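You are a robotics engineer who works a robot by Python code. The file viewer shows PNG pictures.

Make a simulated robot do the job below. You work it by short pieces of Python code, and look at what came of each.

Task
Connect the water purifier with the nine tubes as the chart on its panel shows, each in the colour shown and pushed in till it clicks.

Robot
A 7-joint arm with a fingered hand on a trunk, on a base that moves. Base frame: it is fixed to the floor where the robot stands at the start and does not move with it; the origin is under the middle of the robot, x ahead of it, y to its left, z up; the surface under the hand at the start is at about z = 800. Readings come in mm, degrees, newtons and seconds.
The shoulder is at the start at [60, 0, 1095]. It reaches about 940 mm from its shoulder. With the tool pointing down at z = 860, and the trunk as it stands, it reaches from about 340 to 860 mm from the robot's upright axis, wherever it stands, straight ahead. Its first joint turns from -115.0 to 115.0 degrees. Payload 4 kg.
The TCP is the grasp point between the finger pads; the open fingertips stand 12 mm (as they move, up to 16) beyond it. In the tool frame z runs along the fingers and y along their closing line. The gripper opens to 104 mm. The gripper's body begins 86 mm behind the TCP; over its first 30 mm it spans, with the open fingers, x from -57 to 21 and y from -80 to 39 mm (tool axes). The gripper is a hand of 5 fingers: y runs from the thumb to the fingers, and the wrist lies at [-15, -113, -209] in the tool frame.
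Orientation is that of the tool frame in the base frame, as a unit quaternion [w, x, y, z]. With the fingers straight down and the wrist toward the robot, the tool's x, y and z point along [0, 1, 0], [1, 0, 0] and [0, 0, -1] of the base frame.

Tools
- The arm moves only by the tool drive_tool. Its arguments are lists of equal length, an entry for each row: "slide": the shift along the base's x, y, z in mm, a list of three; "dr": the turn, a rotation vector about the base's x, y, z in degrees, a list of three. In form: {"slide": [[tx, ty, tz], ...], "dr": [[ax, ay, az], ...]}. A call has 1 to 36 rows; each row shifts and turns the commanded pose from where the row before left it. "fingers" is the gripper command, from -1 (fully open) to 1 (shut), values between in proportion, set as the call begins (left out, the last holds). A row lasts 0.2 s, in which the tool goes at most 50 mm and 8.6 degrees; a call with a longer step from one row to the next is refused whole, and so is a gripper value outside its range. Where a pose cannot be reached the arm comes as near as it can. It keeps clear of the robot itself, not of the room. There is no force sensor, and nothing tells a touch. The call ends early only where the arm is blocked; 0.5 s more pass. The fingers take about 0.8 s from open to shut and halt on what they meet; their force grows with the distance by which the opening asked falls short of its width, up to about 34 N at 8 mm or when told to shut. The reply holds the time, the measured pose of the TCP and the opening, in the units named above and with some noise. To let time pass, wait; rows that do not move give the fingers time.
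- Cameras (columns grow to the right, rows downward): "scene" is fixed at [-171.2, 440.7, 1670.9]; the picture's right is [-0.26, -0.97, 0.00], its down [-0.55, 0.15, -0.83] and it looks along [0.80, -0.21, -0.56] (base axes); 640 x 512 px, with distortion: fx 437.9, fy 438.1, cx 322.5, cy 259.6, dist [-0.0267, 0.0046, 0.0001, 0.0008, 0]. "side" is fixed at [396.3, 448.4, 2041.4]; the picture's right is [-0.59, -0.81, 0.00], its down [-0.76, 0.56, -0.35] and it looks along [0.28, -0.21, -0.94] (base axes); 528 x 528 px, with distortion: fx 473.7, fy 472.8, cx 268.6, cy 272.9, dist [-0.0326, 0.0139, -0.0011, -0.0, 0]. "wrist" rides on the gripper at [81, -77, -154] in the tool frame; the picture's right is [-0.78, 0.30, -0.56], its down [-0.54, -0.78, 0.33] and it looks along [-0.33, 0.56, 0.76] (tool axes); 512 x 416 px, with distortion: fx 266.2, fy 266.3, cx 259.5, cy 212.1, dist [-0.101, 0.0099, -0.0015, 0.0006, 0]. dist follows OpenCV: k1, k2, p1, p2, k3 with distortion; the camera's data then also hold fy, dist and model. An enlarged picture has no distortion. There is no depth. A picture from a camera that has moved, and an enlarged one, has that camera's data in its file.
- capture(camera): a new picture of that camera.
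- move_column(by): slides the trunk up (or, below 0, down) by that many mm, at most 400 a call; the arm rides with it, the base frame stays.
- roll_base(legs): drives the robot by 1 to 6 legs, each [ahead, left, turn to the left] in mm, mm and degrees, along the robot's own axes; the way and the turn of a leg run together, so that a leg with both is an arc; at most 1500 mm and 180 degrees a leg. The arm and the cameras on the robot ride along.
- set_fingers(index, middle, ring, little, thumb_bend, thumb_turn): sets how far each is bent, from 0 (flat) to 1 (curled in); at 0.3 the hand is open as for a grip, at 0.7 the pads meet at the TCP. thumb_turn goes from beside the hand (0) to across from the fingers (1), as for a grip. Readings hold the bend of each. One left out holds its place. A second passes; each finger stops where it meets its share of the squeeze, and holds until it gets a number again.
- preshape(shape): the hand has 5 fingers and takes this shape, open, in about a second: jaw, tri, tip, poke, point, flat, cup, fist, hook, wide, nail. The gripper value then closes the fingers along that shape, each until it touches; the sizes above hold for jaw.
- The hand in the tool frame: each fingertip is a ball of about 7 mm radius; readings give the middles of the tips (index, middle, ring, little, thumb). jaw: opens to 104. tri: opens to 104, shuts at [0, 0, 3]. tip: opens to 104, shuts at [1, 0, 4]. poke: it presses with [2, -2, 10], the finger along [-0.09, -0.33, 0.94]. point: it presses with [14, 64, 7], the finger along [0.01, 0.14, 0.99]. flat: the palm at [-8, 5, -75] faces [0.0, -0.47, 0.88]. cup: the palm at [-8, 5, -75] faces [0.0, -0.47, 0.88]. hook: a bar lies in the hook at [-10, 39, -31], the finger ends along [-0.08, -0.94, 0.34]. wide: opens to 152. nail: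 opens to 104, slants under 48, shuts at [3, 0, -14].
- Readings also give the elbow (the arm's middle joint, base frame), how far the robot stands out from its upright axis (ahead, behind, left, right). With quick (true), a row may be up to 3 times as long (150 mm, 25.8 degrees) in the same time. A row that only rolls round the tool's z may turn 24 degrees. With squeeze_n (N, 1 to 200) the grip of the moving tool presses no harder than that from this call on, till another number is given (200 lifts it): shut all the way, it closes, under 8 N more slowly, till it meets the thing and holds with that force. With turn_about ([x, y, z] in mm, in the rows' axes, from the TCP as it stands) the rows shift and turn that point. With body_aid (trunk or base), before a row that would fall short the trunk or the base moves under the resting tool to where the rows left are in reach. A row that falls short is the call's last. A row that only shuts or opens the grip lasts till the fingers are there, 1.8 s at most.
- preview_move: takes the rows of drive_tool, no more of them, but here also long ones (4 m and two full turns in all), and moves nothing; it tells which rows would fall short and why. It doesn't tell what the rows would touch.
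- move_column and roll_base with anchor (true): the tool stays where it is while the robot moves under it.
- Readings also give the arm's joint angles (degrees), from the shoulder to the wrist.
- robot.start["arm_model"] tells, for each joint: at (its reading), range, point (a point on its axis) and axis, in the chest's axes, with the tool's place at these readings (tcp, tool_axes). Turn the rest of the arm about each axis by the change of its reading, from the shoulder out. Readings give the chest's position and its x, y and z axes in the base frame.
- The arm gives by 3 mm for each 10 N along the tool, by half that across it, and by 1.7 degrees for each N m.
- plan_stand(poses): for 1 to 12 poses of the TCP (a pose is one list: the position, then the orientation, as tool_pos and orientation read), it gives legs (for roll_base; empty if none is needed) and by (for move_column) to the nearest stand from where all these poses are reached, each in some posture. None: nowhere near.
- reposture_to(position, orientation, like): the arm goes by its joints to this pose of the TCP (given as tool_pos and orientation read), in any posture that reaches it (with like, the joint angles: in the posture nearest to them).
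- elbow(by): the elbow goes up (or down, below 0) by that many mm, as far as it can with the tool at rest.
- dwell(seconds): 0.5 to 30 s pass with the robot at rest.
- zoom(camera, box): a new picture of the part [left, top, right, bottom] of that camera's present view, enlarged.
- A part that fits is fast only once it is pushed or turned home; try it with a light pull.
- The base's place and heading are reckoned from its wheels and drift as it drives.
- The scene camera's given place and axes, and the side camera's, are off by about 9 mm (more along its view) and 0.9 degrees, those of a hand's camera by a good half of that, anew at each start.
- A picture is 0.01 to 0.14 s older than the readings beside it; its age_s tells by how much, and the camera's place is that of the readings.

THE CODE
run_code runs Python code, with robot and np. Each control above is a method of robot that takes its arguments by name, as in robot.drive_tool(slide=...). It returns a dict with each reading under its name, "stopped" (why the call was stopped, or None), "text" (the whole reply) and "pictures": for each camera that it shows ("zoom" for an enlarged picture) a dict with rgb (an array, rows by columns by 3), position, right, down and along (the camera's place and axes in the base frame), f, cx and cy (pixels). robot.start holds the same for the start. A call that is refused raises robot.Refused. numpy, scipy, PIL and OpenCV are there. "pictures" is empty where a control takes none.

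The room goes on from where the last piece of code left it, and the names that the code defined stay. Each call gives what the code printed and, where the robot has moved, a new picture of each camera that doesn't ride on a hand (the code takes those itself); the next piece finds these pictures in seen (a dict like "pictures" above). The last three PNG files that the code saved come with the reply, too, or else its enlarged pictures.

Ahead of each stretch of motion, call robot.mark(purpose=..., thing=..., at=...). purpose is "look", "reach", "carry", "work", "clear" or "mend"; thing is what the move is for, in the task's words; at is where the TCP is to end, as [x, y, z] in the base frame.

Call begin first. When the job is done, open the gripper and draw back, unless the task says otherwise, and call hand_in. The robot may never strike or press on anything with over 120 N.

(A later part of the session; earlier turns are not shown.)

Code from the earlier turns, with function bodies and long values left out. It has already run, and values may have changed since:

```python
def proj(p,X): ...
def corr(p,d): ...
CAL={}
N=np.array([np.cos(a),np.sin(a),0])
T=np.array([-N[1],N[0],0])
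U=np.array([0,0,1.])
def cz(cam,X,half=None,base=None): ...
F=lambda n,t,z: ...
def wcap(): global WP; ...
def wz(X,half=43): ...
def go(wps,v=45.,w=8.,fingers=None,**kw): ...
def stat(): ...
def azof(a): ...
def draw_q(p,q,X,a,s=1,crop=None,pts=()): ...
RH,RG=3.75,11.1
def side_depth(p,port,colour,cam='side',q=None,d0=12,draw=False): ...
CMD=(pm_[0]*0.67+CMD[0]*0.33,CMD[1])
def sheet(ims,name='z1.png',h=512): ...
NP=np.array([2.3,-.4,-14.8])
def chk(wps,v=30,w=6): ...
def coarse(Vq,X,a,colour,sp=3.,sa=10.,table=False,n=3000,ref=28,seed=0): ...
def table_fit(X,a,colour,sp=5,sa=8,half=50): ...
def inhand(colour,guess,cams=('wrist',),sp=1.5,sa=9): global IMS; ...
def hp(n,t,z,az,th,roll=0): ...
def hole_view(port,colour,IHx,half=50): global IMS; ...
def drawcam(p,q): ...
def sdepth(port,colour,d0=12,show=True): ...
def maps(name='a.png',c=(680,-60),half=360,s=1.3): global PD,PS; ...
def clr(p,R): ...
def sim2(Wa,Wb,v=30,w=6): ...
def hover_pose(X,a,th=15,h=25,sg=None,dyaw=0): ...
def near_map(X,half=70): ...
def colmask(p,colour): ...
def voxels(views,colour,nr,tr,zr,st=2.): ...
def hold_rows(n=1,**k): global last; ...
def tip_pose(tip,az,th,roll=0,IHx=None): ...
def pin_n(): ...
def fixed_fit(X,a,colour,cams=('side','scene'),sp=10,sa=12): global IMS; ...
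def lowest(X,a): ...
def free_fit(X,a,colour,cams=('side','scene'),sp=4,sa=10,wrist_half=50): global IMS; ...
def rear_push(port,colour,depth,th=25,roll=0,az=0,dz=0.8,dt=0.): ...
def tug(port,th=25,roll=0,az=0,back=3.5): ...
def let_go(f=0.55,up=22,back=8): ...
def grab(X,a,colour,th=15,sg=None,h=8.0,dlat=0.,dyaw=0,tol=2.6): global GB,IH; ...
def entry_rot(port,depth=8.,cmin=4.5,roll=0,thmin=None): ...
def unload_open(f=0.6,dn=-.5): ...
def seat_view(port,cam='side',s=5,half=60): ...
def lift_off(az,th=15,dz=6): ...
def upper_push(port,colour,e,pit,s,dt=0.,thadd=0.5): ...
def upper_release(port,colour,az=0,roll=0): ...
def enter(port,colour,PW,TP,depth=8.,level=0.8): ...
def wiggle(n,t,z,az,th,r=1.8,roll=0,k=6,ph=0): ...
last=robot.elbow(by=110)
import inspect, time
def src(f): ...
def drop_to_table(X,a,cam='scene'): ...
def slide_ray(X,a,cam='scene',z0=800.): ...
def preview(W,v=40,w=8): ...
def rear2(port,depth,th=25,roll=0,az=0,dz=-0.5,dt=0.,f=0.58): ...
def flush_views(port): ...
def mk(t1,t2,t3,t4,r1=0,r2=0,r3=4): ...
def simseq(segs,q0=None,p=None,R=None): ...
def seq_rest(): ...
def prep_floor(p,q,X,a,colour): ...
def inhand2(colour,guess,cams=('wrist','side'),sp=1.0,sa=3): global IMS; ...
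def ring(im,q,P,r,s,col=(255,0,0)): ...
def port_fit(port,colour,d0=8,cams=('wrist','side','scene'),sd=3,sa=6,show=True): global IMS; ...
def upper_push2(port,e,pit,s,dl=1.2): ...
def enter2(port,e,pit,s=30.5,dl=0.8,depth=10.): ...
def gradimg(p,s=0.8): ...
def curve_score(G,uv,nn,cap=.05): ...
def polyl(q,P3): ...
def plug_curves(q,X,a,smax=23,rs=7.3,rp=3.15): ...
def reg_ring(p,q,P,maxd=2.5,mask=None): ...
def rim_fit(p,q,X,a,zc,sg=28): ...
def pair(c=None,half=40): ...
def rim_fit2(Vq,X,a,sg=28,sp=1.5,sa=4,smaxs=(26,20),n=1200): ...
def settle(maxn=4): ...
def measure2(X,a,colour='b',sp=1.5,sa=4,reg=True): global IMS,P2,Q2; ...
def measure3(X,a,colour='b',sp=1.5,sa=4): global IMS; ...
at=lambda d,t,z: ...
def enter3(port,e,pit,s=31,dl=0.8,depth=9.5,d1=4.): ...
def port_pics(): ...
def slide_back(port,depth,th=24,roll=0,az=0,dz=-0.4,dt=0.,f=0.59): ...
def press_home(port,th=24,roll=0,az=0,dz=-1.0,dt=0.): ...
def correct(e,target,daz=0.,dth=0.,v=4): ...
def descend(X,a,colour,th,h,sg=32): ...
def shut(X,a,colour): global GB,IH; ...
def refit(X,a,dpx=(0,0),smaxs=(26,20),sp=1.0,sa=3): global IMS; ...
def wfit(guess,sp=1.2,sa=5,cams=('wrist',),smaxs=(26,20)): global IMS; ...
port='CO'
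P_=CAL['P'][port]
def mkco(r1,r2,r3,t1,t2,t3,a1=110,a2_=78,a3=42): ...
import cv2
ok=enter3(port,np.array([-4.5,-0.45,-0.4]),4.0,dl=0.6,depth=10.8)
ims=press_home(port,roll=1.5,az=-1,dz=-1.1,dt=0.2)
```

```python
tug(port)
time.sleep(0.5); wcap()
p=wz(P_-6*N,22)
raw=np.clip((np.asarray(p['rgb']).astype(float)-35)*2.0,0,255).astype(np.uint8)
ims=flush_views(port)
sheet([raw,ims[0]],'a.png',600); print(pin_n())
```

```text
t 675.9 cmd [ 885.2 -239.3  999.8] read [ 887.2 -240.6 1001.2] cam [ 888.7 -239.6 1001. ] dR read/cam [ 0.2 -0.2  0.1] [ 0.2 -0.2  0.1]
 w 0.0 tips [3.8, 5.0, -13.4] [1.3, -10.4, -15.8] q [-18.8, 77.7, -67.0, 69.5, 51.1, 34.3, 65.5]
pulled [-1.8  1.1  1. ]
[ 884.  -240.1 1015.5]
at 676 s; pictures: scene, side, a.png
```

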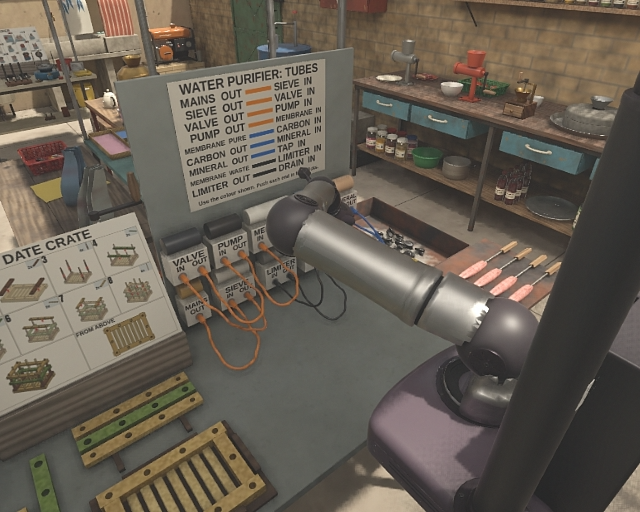

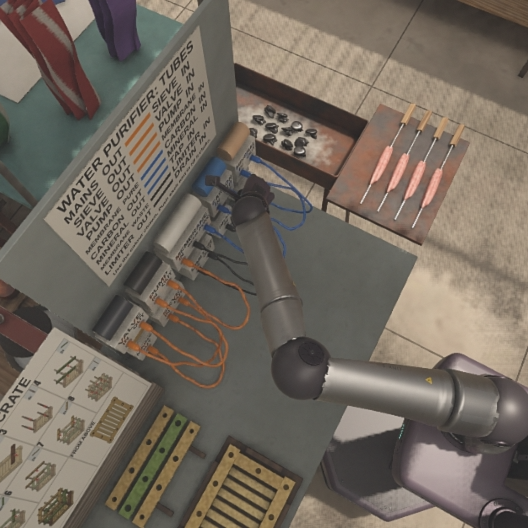

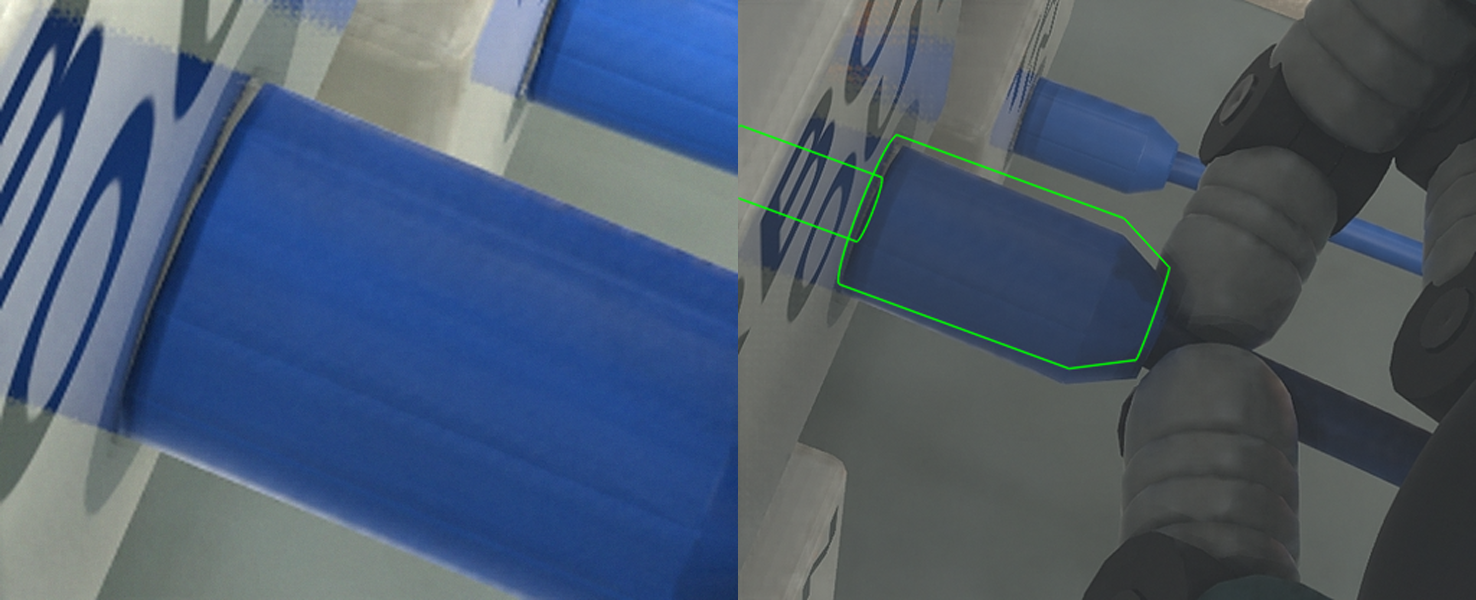

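```python
c=pin_n(); R=CMD[1]
w0=(F(c[0]-9,c[1],c[2]+26)-R@NP,R)
W=[w0,hp(835,-240,1066,-1,24,1.5),hp(740,-245,1085,-3,20,0),hp(620,-260,1090,-8,14,0)]
print(chk(W)); print(preview(W))
```

```text
clearance {'cam': 58, 'wrist': 117, 'flange': 63, 'thumb': 40} end q [-34.  53. -76. 115.  45.  26.  44.] min|J6| 26.0 margin [ 78.  71.  71.  37. 113.  80. 107.] maxstep 7.0
[[-19.2  76.8 -67.8  69.9  50.5  35.2  65.3]
 [-20.8  73.  -68.2  74.3  50.1  35.   62.4]
 [-23.1  69.  -67.8  81.   50.4  32.5  58.4]
 [-25.3  66.3 -68.6  86.5  49.8  31.5  56. ]
 [-27.3  63.7 -69.4  91.8  49.1  30.4  53.6]
 [-29.2  61.4 -70.2  96.9  48.4  29.1  51.4]
 [-30.7  59.4 -71.3 101.4  47.6  28.3  49.7]
 [-32.   57.5 -72.5 105.6  46.8  27.9  48.2]
 [-33.   55.8 -73.8 109.5  45.9  27.4  46.7]
 [-33.7  54.1 -75.1 113.2  45.   26.9  45.1]
 [-34.   53.3 -75.8 115.   44.5  26.5  44.3]]
9 every row is in reach
fingertips at the last pose, as now bent (base frame): [[675.0, 23.0, 1090.0], [651.0, 23.0, 1131.0], [634.0, 20.0, 1134.0], [621.0, 17.0, 1136.0], [669.0, 37.0, 1091.0]]
{'stopped': None, 'text': 'every row is in reach\nfingertips at the last pose, as now bent (base frame): [[675.0, 23.0, 1090.0], [651.0, 23.0, 1131.0], [634.0, 20.0, 1134.0], [621.0, 17.0, 1136.0], [669.0, 37.0, 1091.0]]', 'every row is in reach': '', 'fingertips at the last pose, as now bent (base frame)': [[675.0, 23.0, 1090.0], [651.0, 23.0, 1131.0], [634.0, 20.0, 1134.0], [621.0, 17.0, 1136.0], [669.0, 37.0, 1091.0]], 'pictures': {}}
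at 676 s; pictures: scene, side
```

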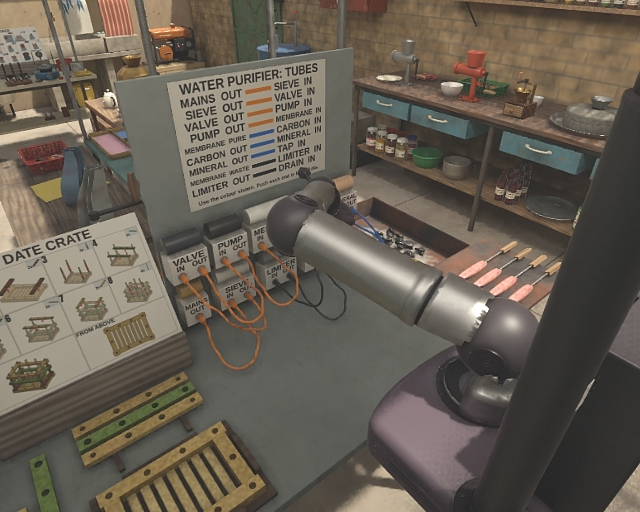

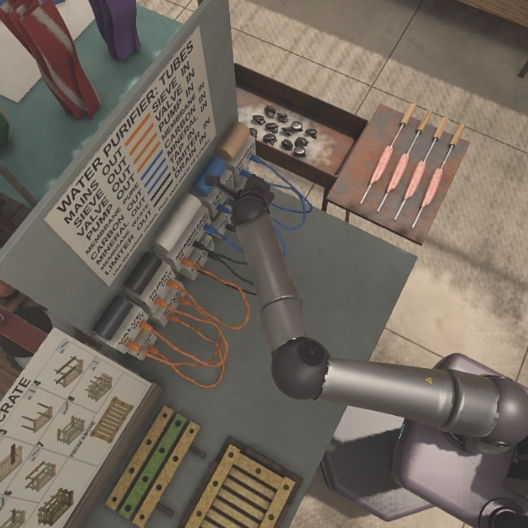

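```python
robot.mark(purpose='clear',thing='blue tube at CARBON OUT',at=[float(v) for v in W[-1][0]])
w0=let_go(f=0.57,up=26,back=9)
go([w0,W[1]],v=18,w=4); stat()
wcap(); pr=wz(CAL['P']['CO']-10*N,60)
go(W[2:],v=40,w=6,fingers=-1.0); stat()
print(last['text'][:700])
```

```text
t 678.5 cmd [ 838.9 -240.1 1051.5] read [ 838.8 -239.  1053.1] cam [ 840.6 -238.3 1053.4] dR read/cam [ 0.3 -0.2  0.1] [ 0.2 -0.1 -0.1]
 w 23.4 tips [2.0, 19.0, -13.2] [2.8, -19.2, -14.9] q [-23.4, 68.4, -68.1, 81.5, 50.8, 32.7, 57.8]
t 680.5 cmd [ 621.3 -260.6 1075.1] read [ 621.8 -262.9 1076. ] cam [ 622.8 -262.1 1076.8] dR read/cam [ 0.5 -0.3  0.1] [ 0.5 -0.2 -0. ]
 w 103.9 tips [1.2, 58.6, 3.0] [-0.3, -59.1, 1.7] q [-33.4, 52.5, -75.7, 114.6, 44.4, 26.8, 43.8]
clock: 680.5
tool_pos: [674.6, 26.1, 1076.0]
orientation: [-0.023, 0.981, 0.148, 0.122]
width: 103.9
shape: nail
bend: [0.31, 0.93, 0.95, 0.96, 0.3, 0.97]
fingertips: [[1.2, 58.6, 3.0], [-7.9, -2.9, -46.4], [-25.3, -6.9, -55.4], [-35.7, -7.8, -62.4], [-0.3, -59.1, 1.7]]
joint angles: [-33.4, 52.5, -75.7, 114.6, 44.4, 26.8, 43.8]
elbow: [349.4, 331.8, 1429.0]
joints allow a turn about the tool's z of: [150.0, -80.0]
trunk travel left (down, up): [-795.0, 195.0]
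robot x, y, heading: [150.1, 71.1, 24.4]
stands out: [476.0, 276.0, 276.0, 328.0]
chest position: [151.3, 72.9, 1214.5]
chest axes: [[0.9082, 0.4185, -0.0014], [-0.4185, 0.9082, -0.0007], [0.001, 0.0012, 1.0]]
at 680 s; pictures: scene, side, 2041_zoom.png
```

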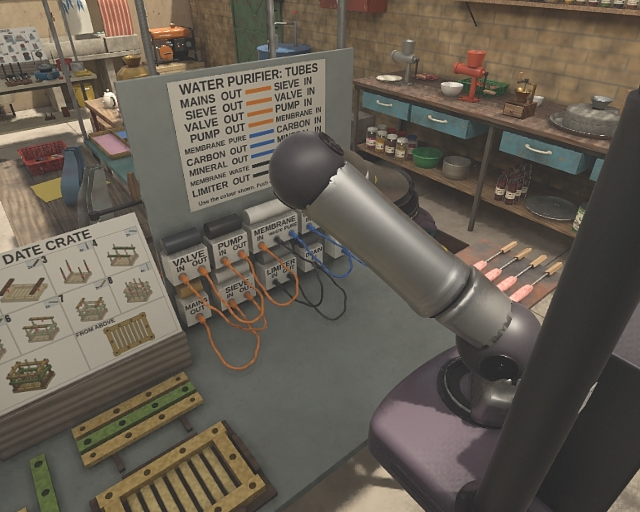

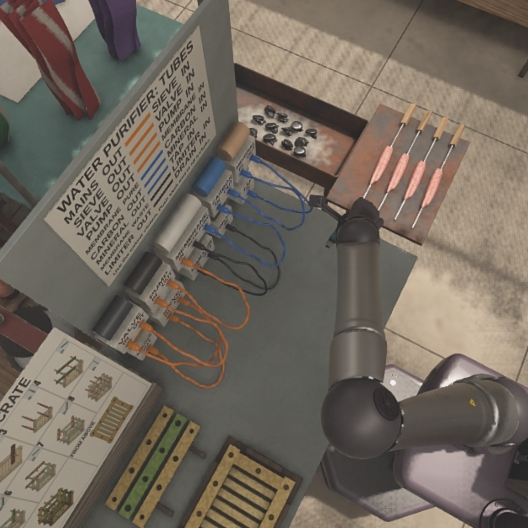

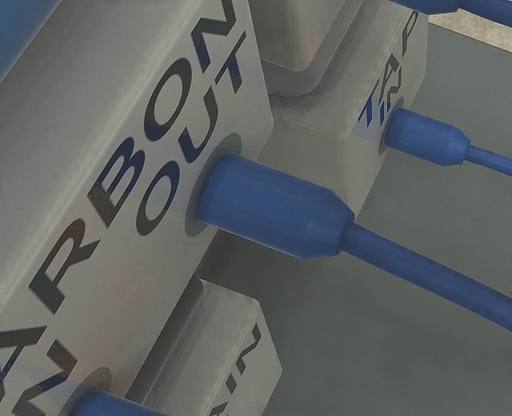

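```python
cols={'NO':'o','SI':'o','SO':'o','VI':'o','VO':'o','PI':'o','PO':'o','MI':'o','MW':'k','LI':'k','LO':'k','DI':'k','MP':'b','CI':'b','CO':'b','RI':'b','RO':'b','TI':'b'}
tiles=[]
for k,c in cols.items():
    if c!='k':
        print(k,end=' ')
        try: d,_=sdepth(k,c,14.5)
        except Exception as e: print('err',e)
    im=seat_view(k,'side',s=3,half=60)[1].copy()
    cv2.putText(im,k,(8,28),cv2.FONT_HERSHEY_SIMPLEX,0.9,(255,255,0),2)
    tiles.append(cv2.resize(im,(320,320)))
from PIL import Image
Image.fromarray(np.vstack([np.hstack(tiles[i:i+6]) for i in (0,6,12)])).save('a.png')
z1=robot.zoom(camera='side',box=[90,130,330,400])['pictures']['zoom']['rgb']
Image.fromarray(cv2.resize(np.asarray(z1),None,fx=2,fy=2,interpolation=cv2.INTER_CUBIC)).save('b.png')
```

```text
NO   side depth (array([15. ,  0.1, -0. ]), -0.0, [(36, 39)])
SI   side depth (array([15.1,  0.2, -0. ]), -0.1, [(36, 38)])
SO   side depth (array([15.1, -0.3, -0. ]), 0.2, [(36, 37)])
VI   side depth (array([15.1,  0.5, -0. ]), -0.0, [(42, 44)])
VO   side depth (array([15. ,  0.5, -0. ]), -0.0, [(41, 43)])
PI   side depth (array([15. ,  0.3, -0. ]), -0.1, [(40, 42)])
PO   side depth (array([15.3,  0.5,  0. ]), -0.3, [(39, 42)])
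MI   side depth (array([15., -0., -0.]), -0.1, [(38, 41)])
MP   side depth (array([15.1,  0.1, -0. ]), -0.3, [(38, 40)])
CI   side depth (array([15.1,  0.2, -0. ]), -0.0, [(37, 39)])
CO   side depth (array([15.2,  0.3, -0.1]), -0.1, [(37, 39)])
RI   side depth (array([14.8,  0.3, -0.1]), -0.1, [(36, 38)])
RO   side depth (array([15.4, -0.4, -0. ]), -0.0, [(36, 38)])
TI   side depth (array([15.3, -0.3, -0. ]), 0.0, [(32, 34)])
at 680 s; pictures: a.png, b.png
```

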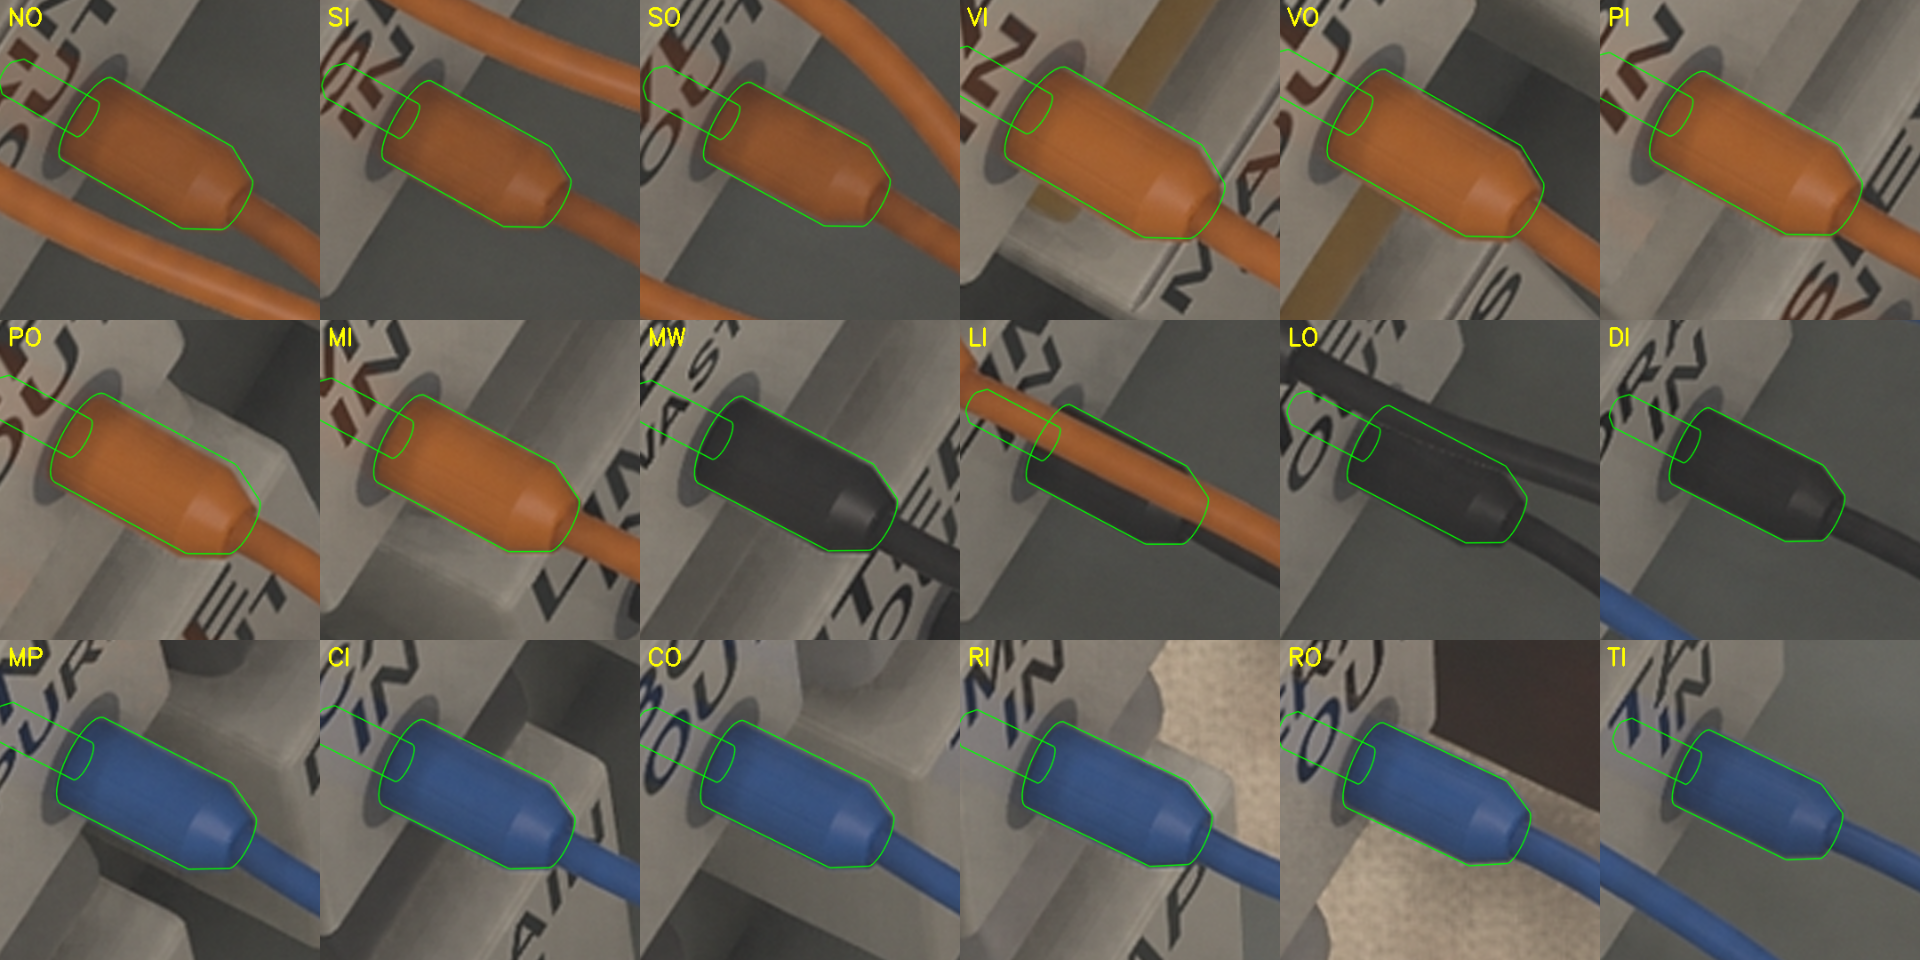

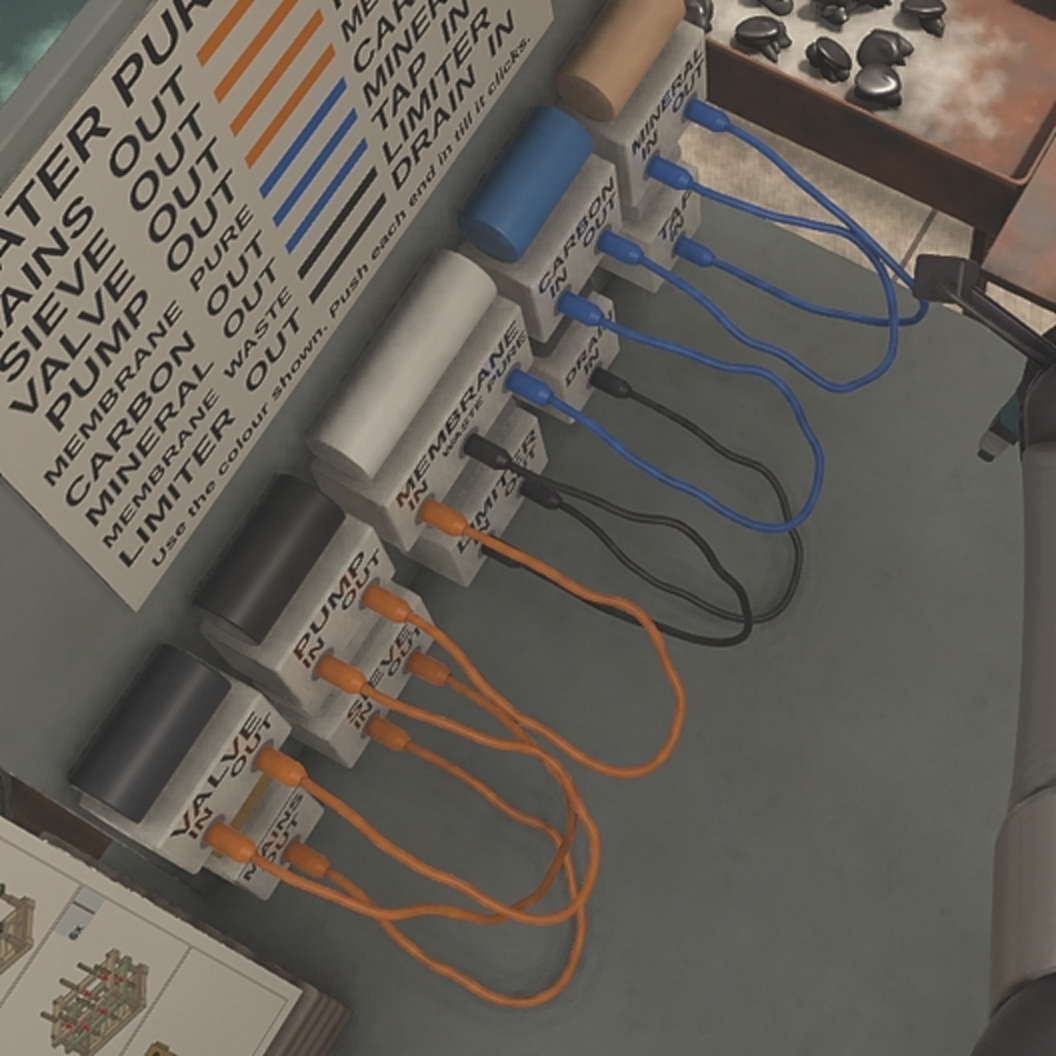

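```python
T_=[]
for k in ('CO','RI','RO'):
    Pk=CAL['P'][k]; acc=None
    for i in range(3):
        p=cz('side',Pk-6*N); q=corr(p,CAL['side'])
        im=draw_q(p,q,None,None,8,(Pk-4*N,36)).astype(float); acc=im if acc is None else acc+im
    T_.append(np.clip((acc/3-35)*2.2,0,255).astype(np.uint8))
sheet(T_,'a.png',576)
rows=[]
for cam in ('scene','side'):
    a=np.asarray(robot.start['pictures'][cam]['rgb']); b=np.asarray(robot.capture(camera=cam)['pictures'][cam]['rgb'])
    d=cv2.GaussianBlur(np.abs(a.astype(float)-b.astype(float)).max(2),(0,0),0.8); d=np.clip(d*5,0,255).astype(np.uint8)
    r=np.hstack([a,b,np.dstack([d]*3)]); rows.append(cv2.resize(r,(1800,int(r.shape[0]*1800/r.shape[1]))))
Image.fromarray(np.vstack(rows)).save('b.png')
z=robot.zoom(camera='scene',box=[150,210,370,380])['pictures']['zoom']['rgb']
Image.fromarray(cv2.resize(np.asarray(z),None,fx=1.8,fy=1.8,interpolation=cv2.INTER_CUBIC)).save('c.png')
```

```text
at 680 s; pictures: a.png, b.png, c.png
```

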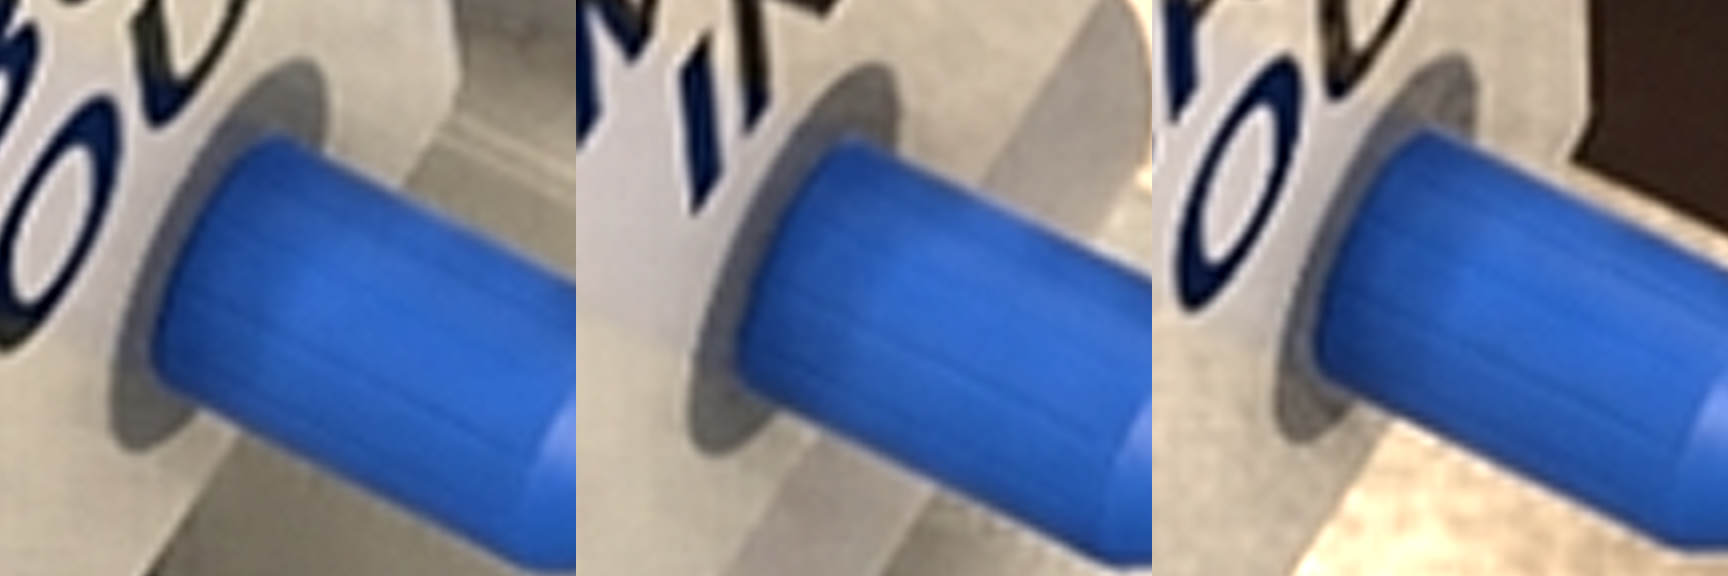

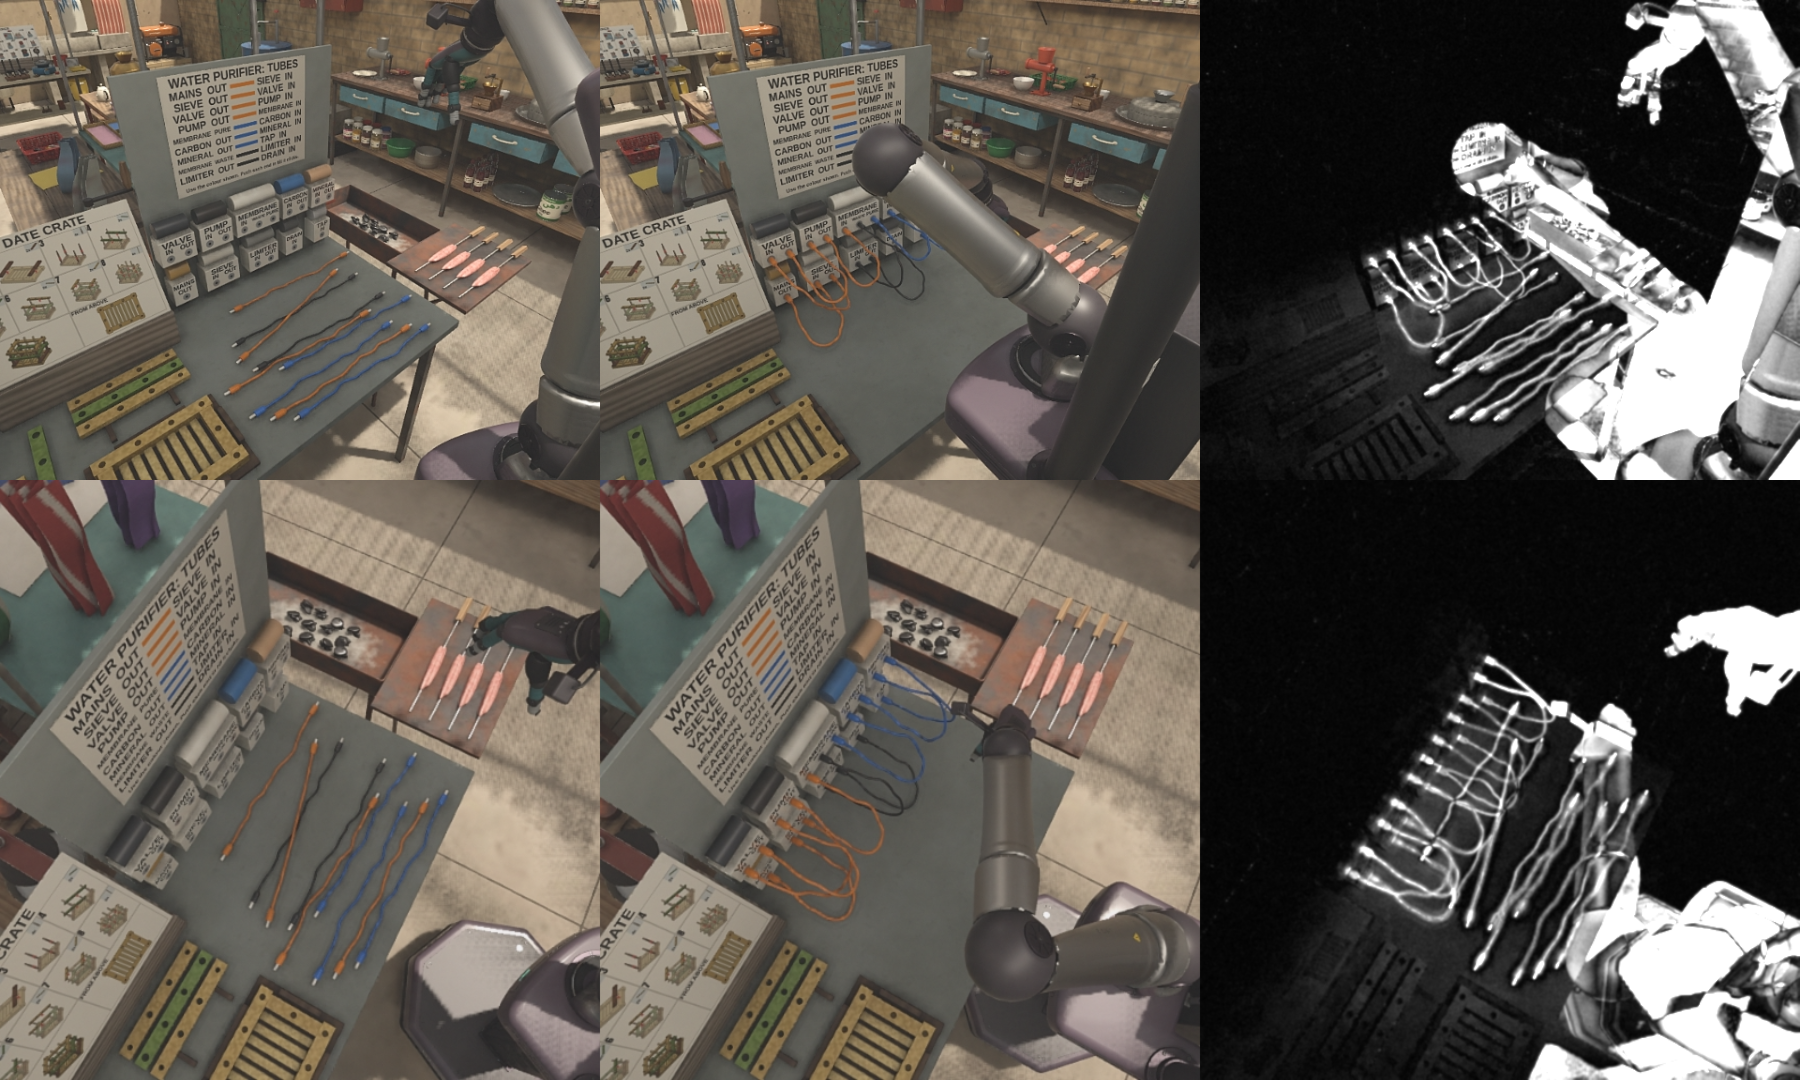

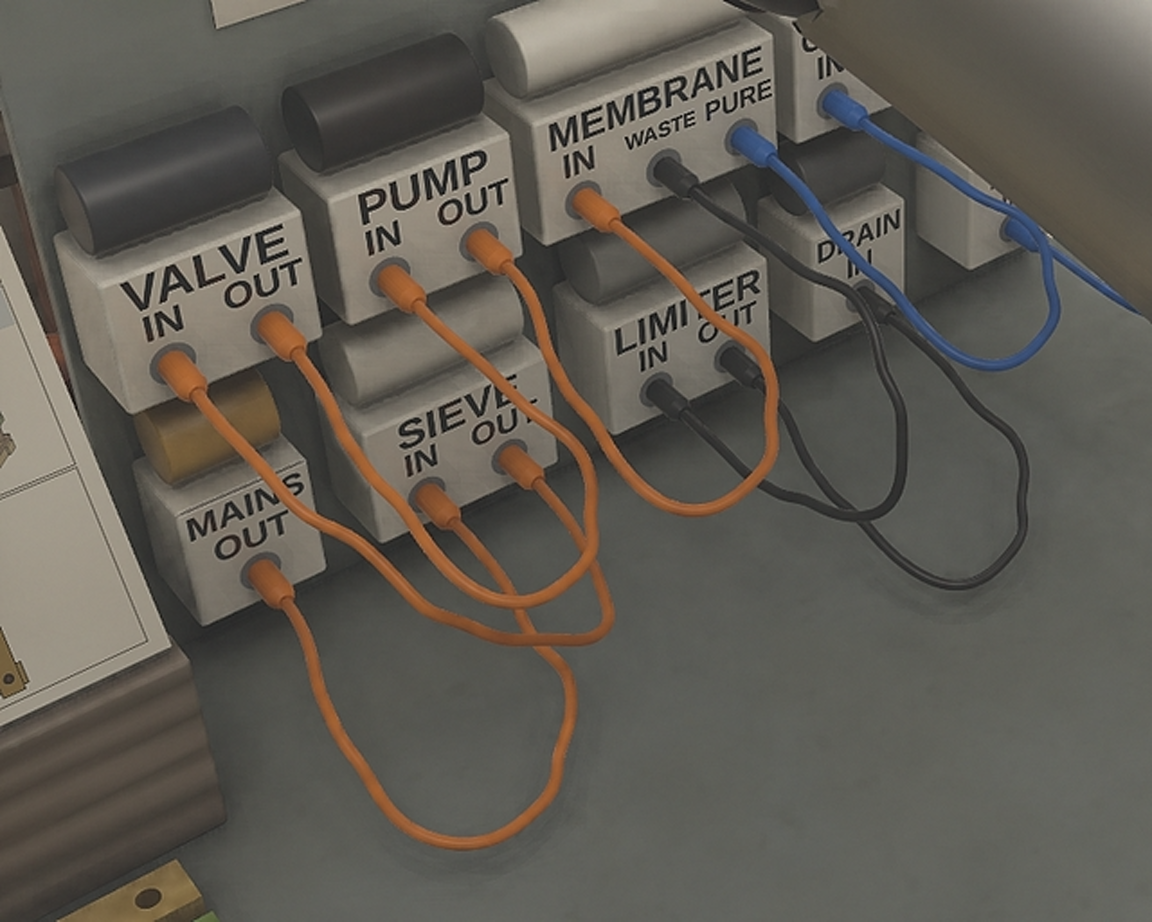

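```python
from scipy.ndimage import map_coordinates, gaussian_filter
from scipy.optimize import least_squares
print(RG,RH)
def ring_shift(p,q,Pk):
    g=gaussian_filter(np.asarray(p['rgb']).astype(float).mean(2),0.7)
    an=np.radians(np.arange(0,360,3)); pts=np.array([proj(q,Pk+RG*(np.cos(a)*T+np.sin(a)*U)) for a in an])
    tg=np.roll(pts,-1,0)-np.roll(pts,1,0); nr=np.stack([tg[:,1],-tg[:,0]],1); nr/=np.linalg.norm(nr,axis=1)[:,None]
    c=pts.mean(0); nr*=np.sign(((pts-c)*nr).sum(1))[:,None]
    # drop what the sleeve hides
    hull=cv2.convexHull(np.array([proj(q,Pk-d*N+9.6*(np.cos(a)*T+np.sin(a)*U)) for a in an[::4] for d in (0,30)],np.float32))
    keep=[i for i,x in enumerate(pts) if cv2.pointPolygonTest(hull,(float(x[0]),float(x[1])),False)<0]
    s=np.arange(-2.5,2.51,.1); A=[];B=[]
    for i in keep:
        xy=pts[i]+s[:,None]*nr[i]; v=map_coordinates(g,[xy[:,1],xy[:,0]],order=3); d=np.gradient(v); j=d.argmax()
        if 2<j<len(s)-3 and d[j]>0.3: A.append([*nr[i],1]); B.append(s[j])
    A=np.array(A);B=np.array(B); r=least_squares(lambda x:np.r_[A@x-B,1.5*x[2]],[0,0,0],loss='soft_l1',f_scale=.2)
    return r.x,len(B)
for k,c in cols.items():
    if c=='k': continue
    Pk=CAL['P'][k]; out=[]
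    for i in range(2):
        p=cz('side',Pk-12*N); q=corr(p,CAL['side']); x,n_=ring_shift(p,q,Pk); r=side_depth(p,k,c,d0=14.5)
        J=np.stack([proj(q,Pk+N)-proj(q,Pk),proj(q,Pk+T)-proj(q,Pk)],1); dn,dt=np.linalg.solve(J,x[:2])
        out.append([r[0][0],dn,r[0][0]-dn,r[0][1]-dt,x[2],n_])
    print(k,'depth %.2f ring dn %.2f -> rel depth %.2f rel t %.2f  dr %.2f n %d'%tuple(np.mean(out,0)))
```

```text
11.1 3.75
NO depth 14.98 ring dn 0.42 -> rel depth 14.56 rel t 0.26  dr -0.03 n 79
SI depth 15.17 ring dn 0.42 -> rel depth 14.75 rel t 0.02  dr -0.04 n 80
SO depth 15.15 ring dn 0.31 -> rel depth 14.84 rel t -0.13  dr 0.01 n 80
VI depth 15.13 ring dn 0.28 -> rel depth 14.85 rel t 0.44  dr 0.20 n 80
VO depth 14.98 ring dn 0.28 -> rel depth 14.70 rel t 0.47  dr 0.03 n 80
PI depth 14.97 ring dn 0.37 -> rel depth 14.60 rel t 0.19  dr 0.16 n 80
PO depth 15.21 ring dn 0.29 -> rel depth 14.92 rel t 0.55  dr 0.03 n 80
MI depth 15.02 ring dn 0.45 -> rel depth 14.57 rel t -0.21  dr -0.09 n 80
MP depth 15.11 ring dn 0.43 -> rel depth 14.68 rel t 0.18  dr -0.04 n 80
CI depth 15.13 ring dn 0.42 -> rel depth 14.72 rel t 0.21  dr 0.10 n 80
CO depth 15.17 ring dn 0.47 -> rel depth 14.71 rel t 0.32  dr -0.08 n 80
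RI depth 14.81 ring dn 0.28 -> rel depth 14.53 rel t -0.01  dr 0.10 n 80
RO depth 15.38 ring dn 0.55 -> rel depth 14.82 rel t 0.23  dr -0.13 n 81
TI depth 15.26 ring dn 0.52 -> rel depth 14.74 rel t -0.02  dr -0.09 n 80
at 680 s; pictures: 2116_zoom.png, 2117_zoom.png, 2118_zoom.png
```

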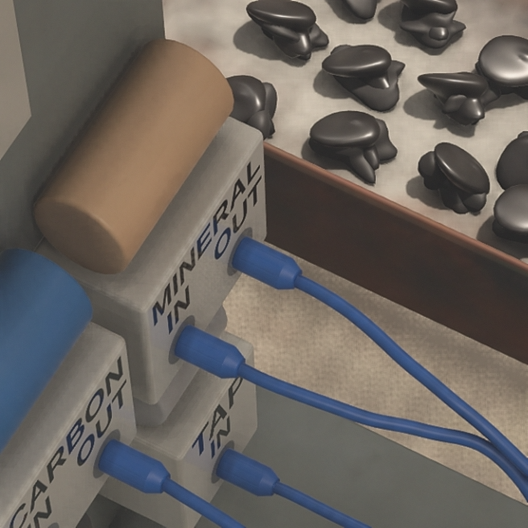

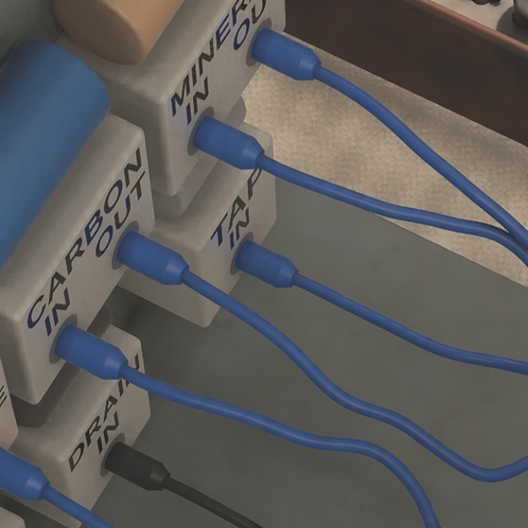

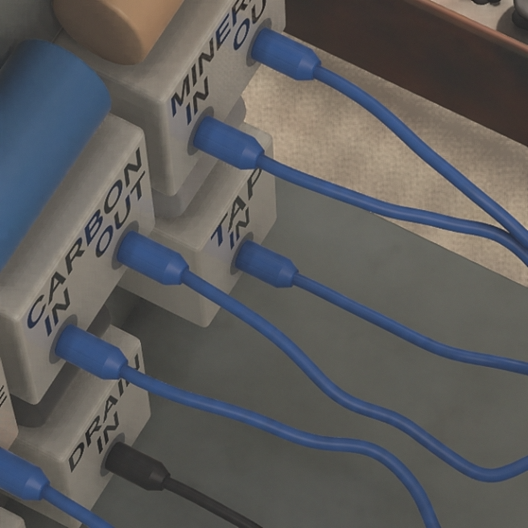

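Request:
hand_in()

```text
Handed in.
```

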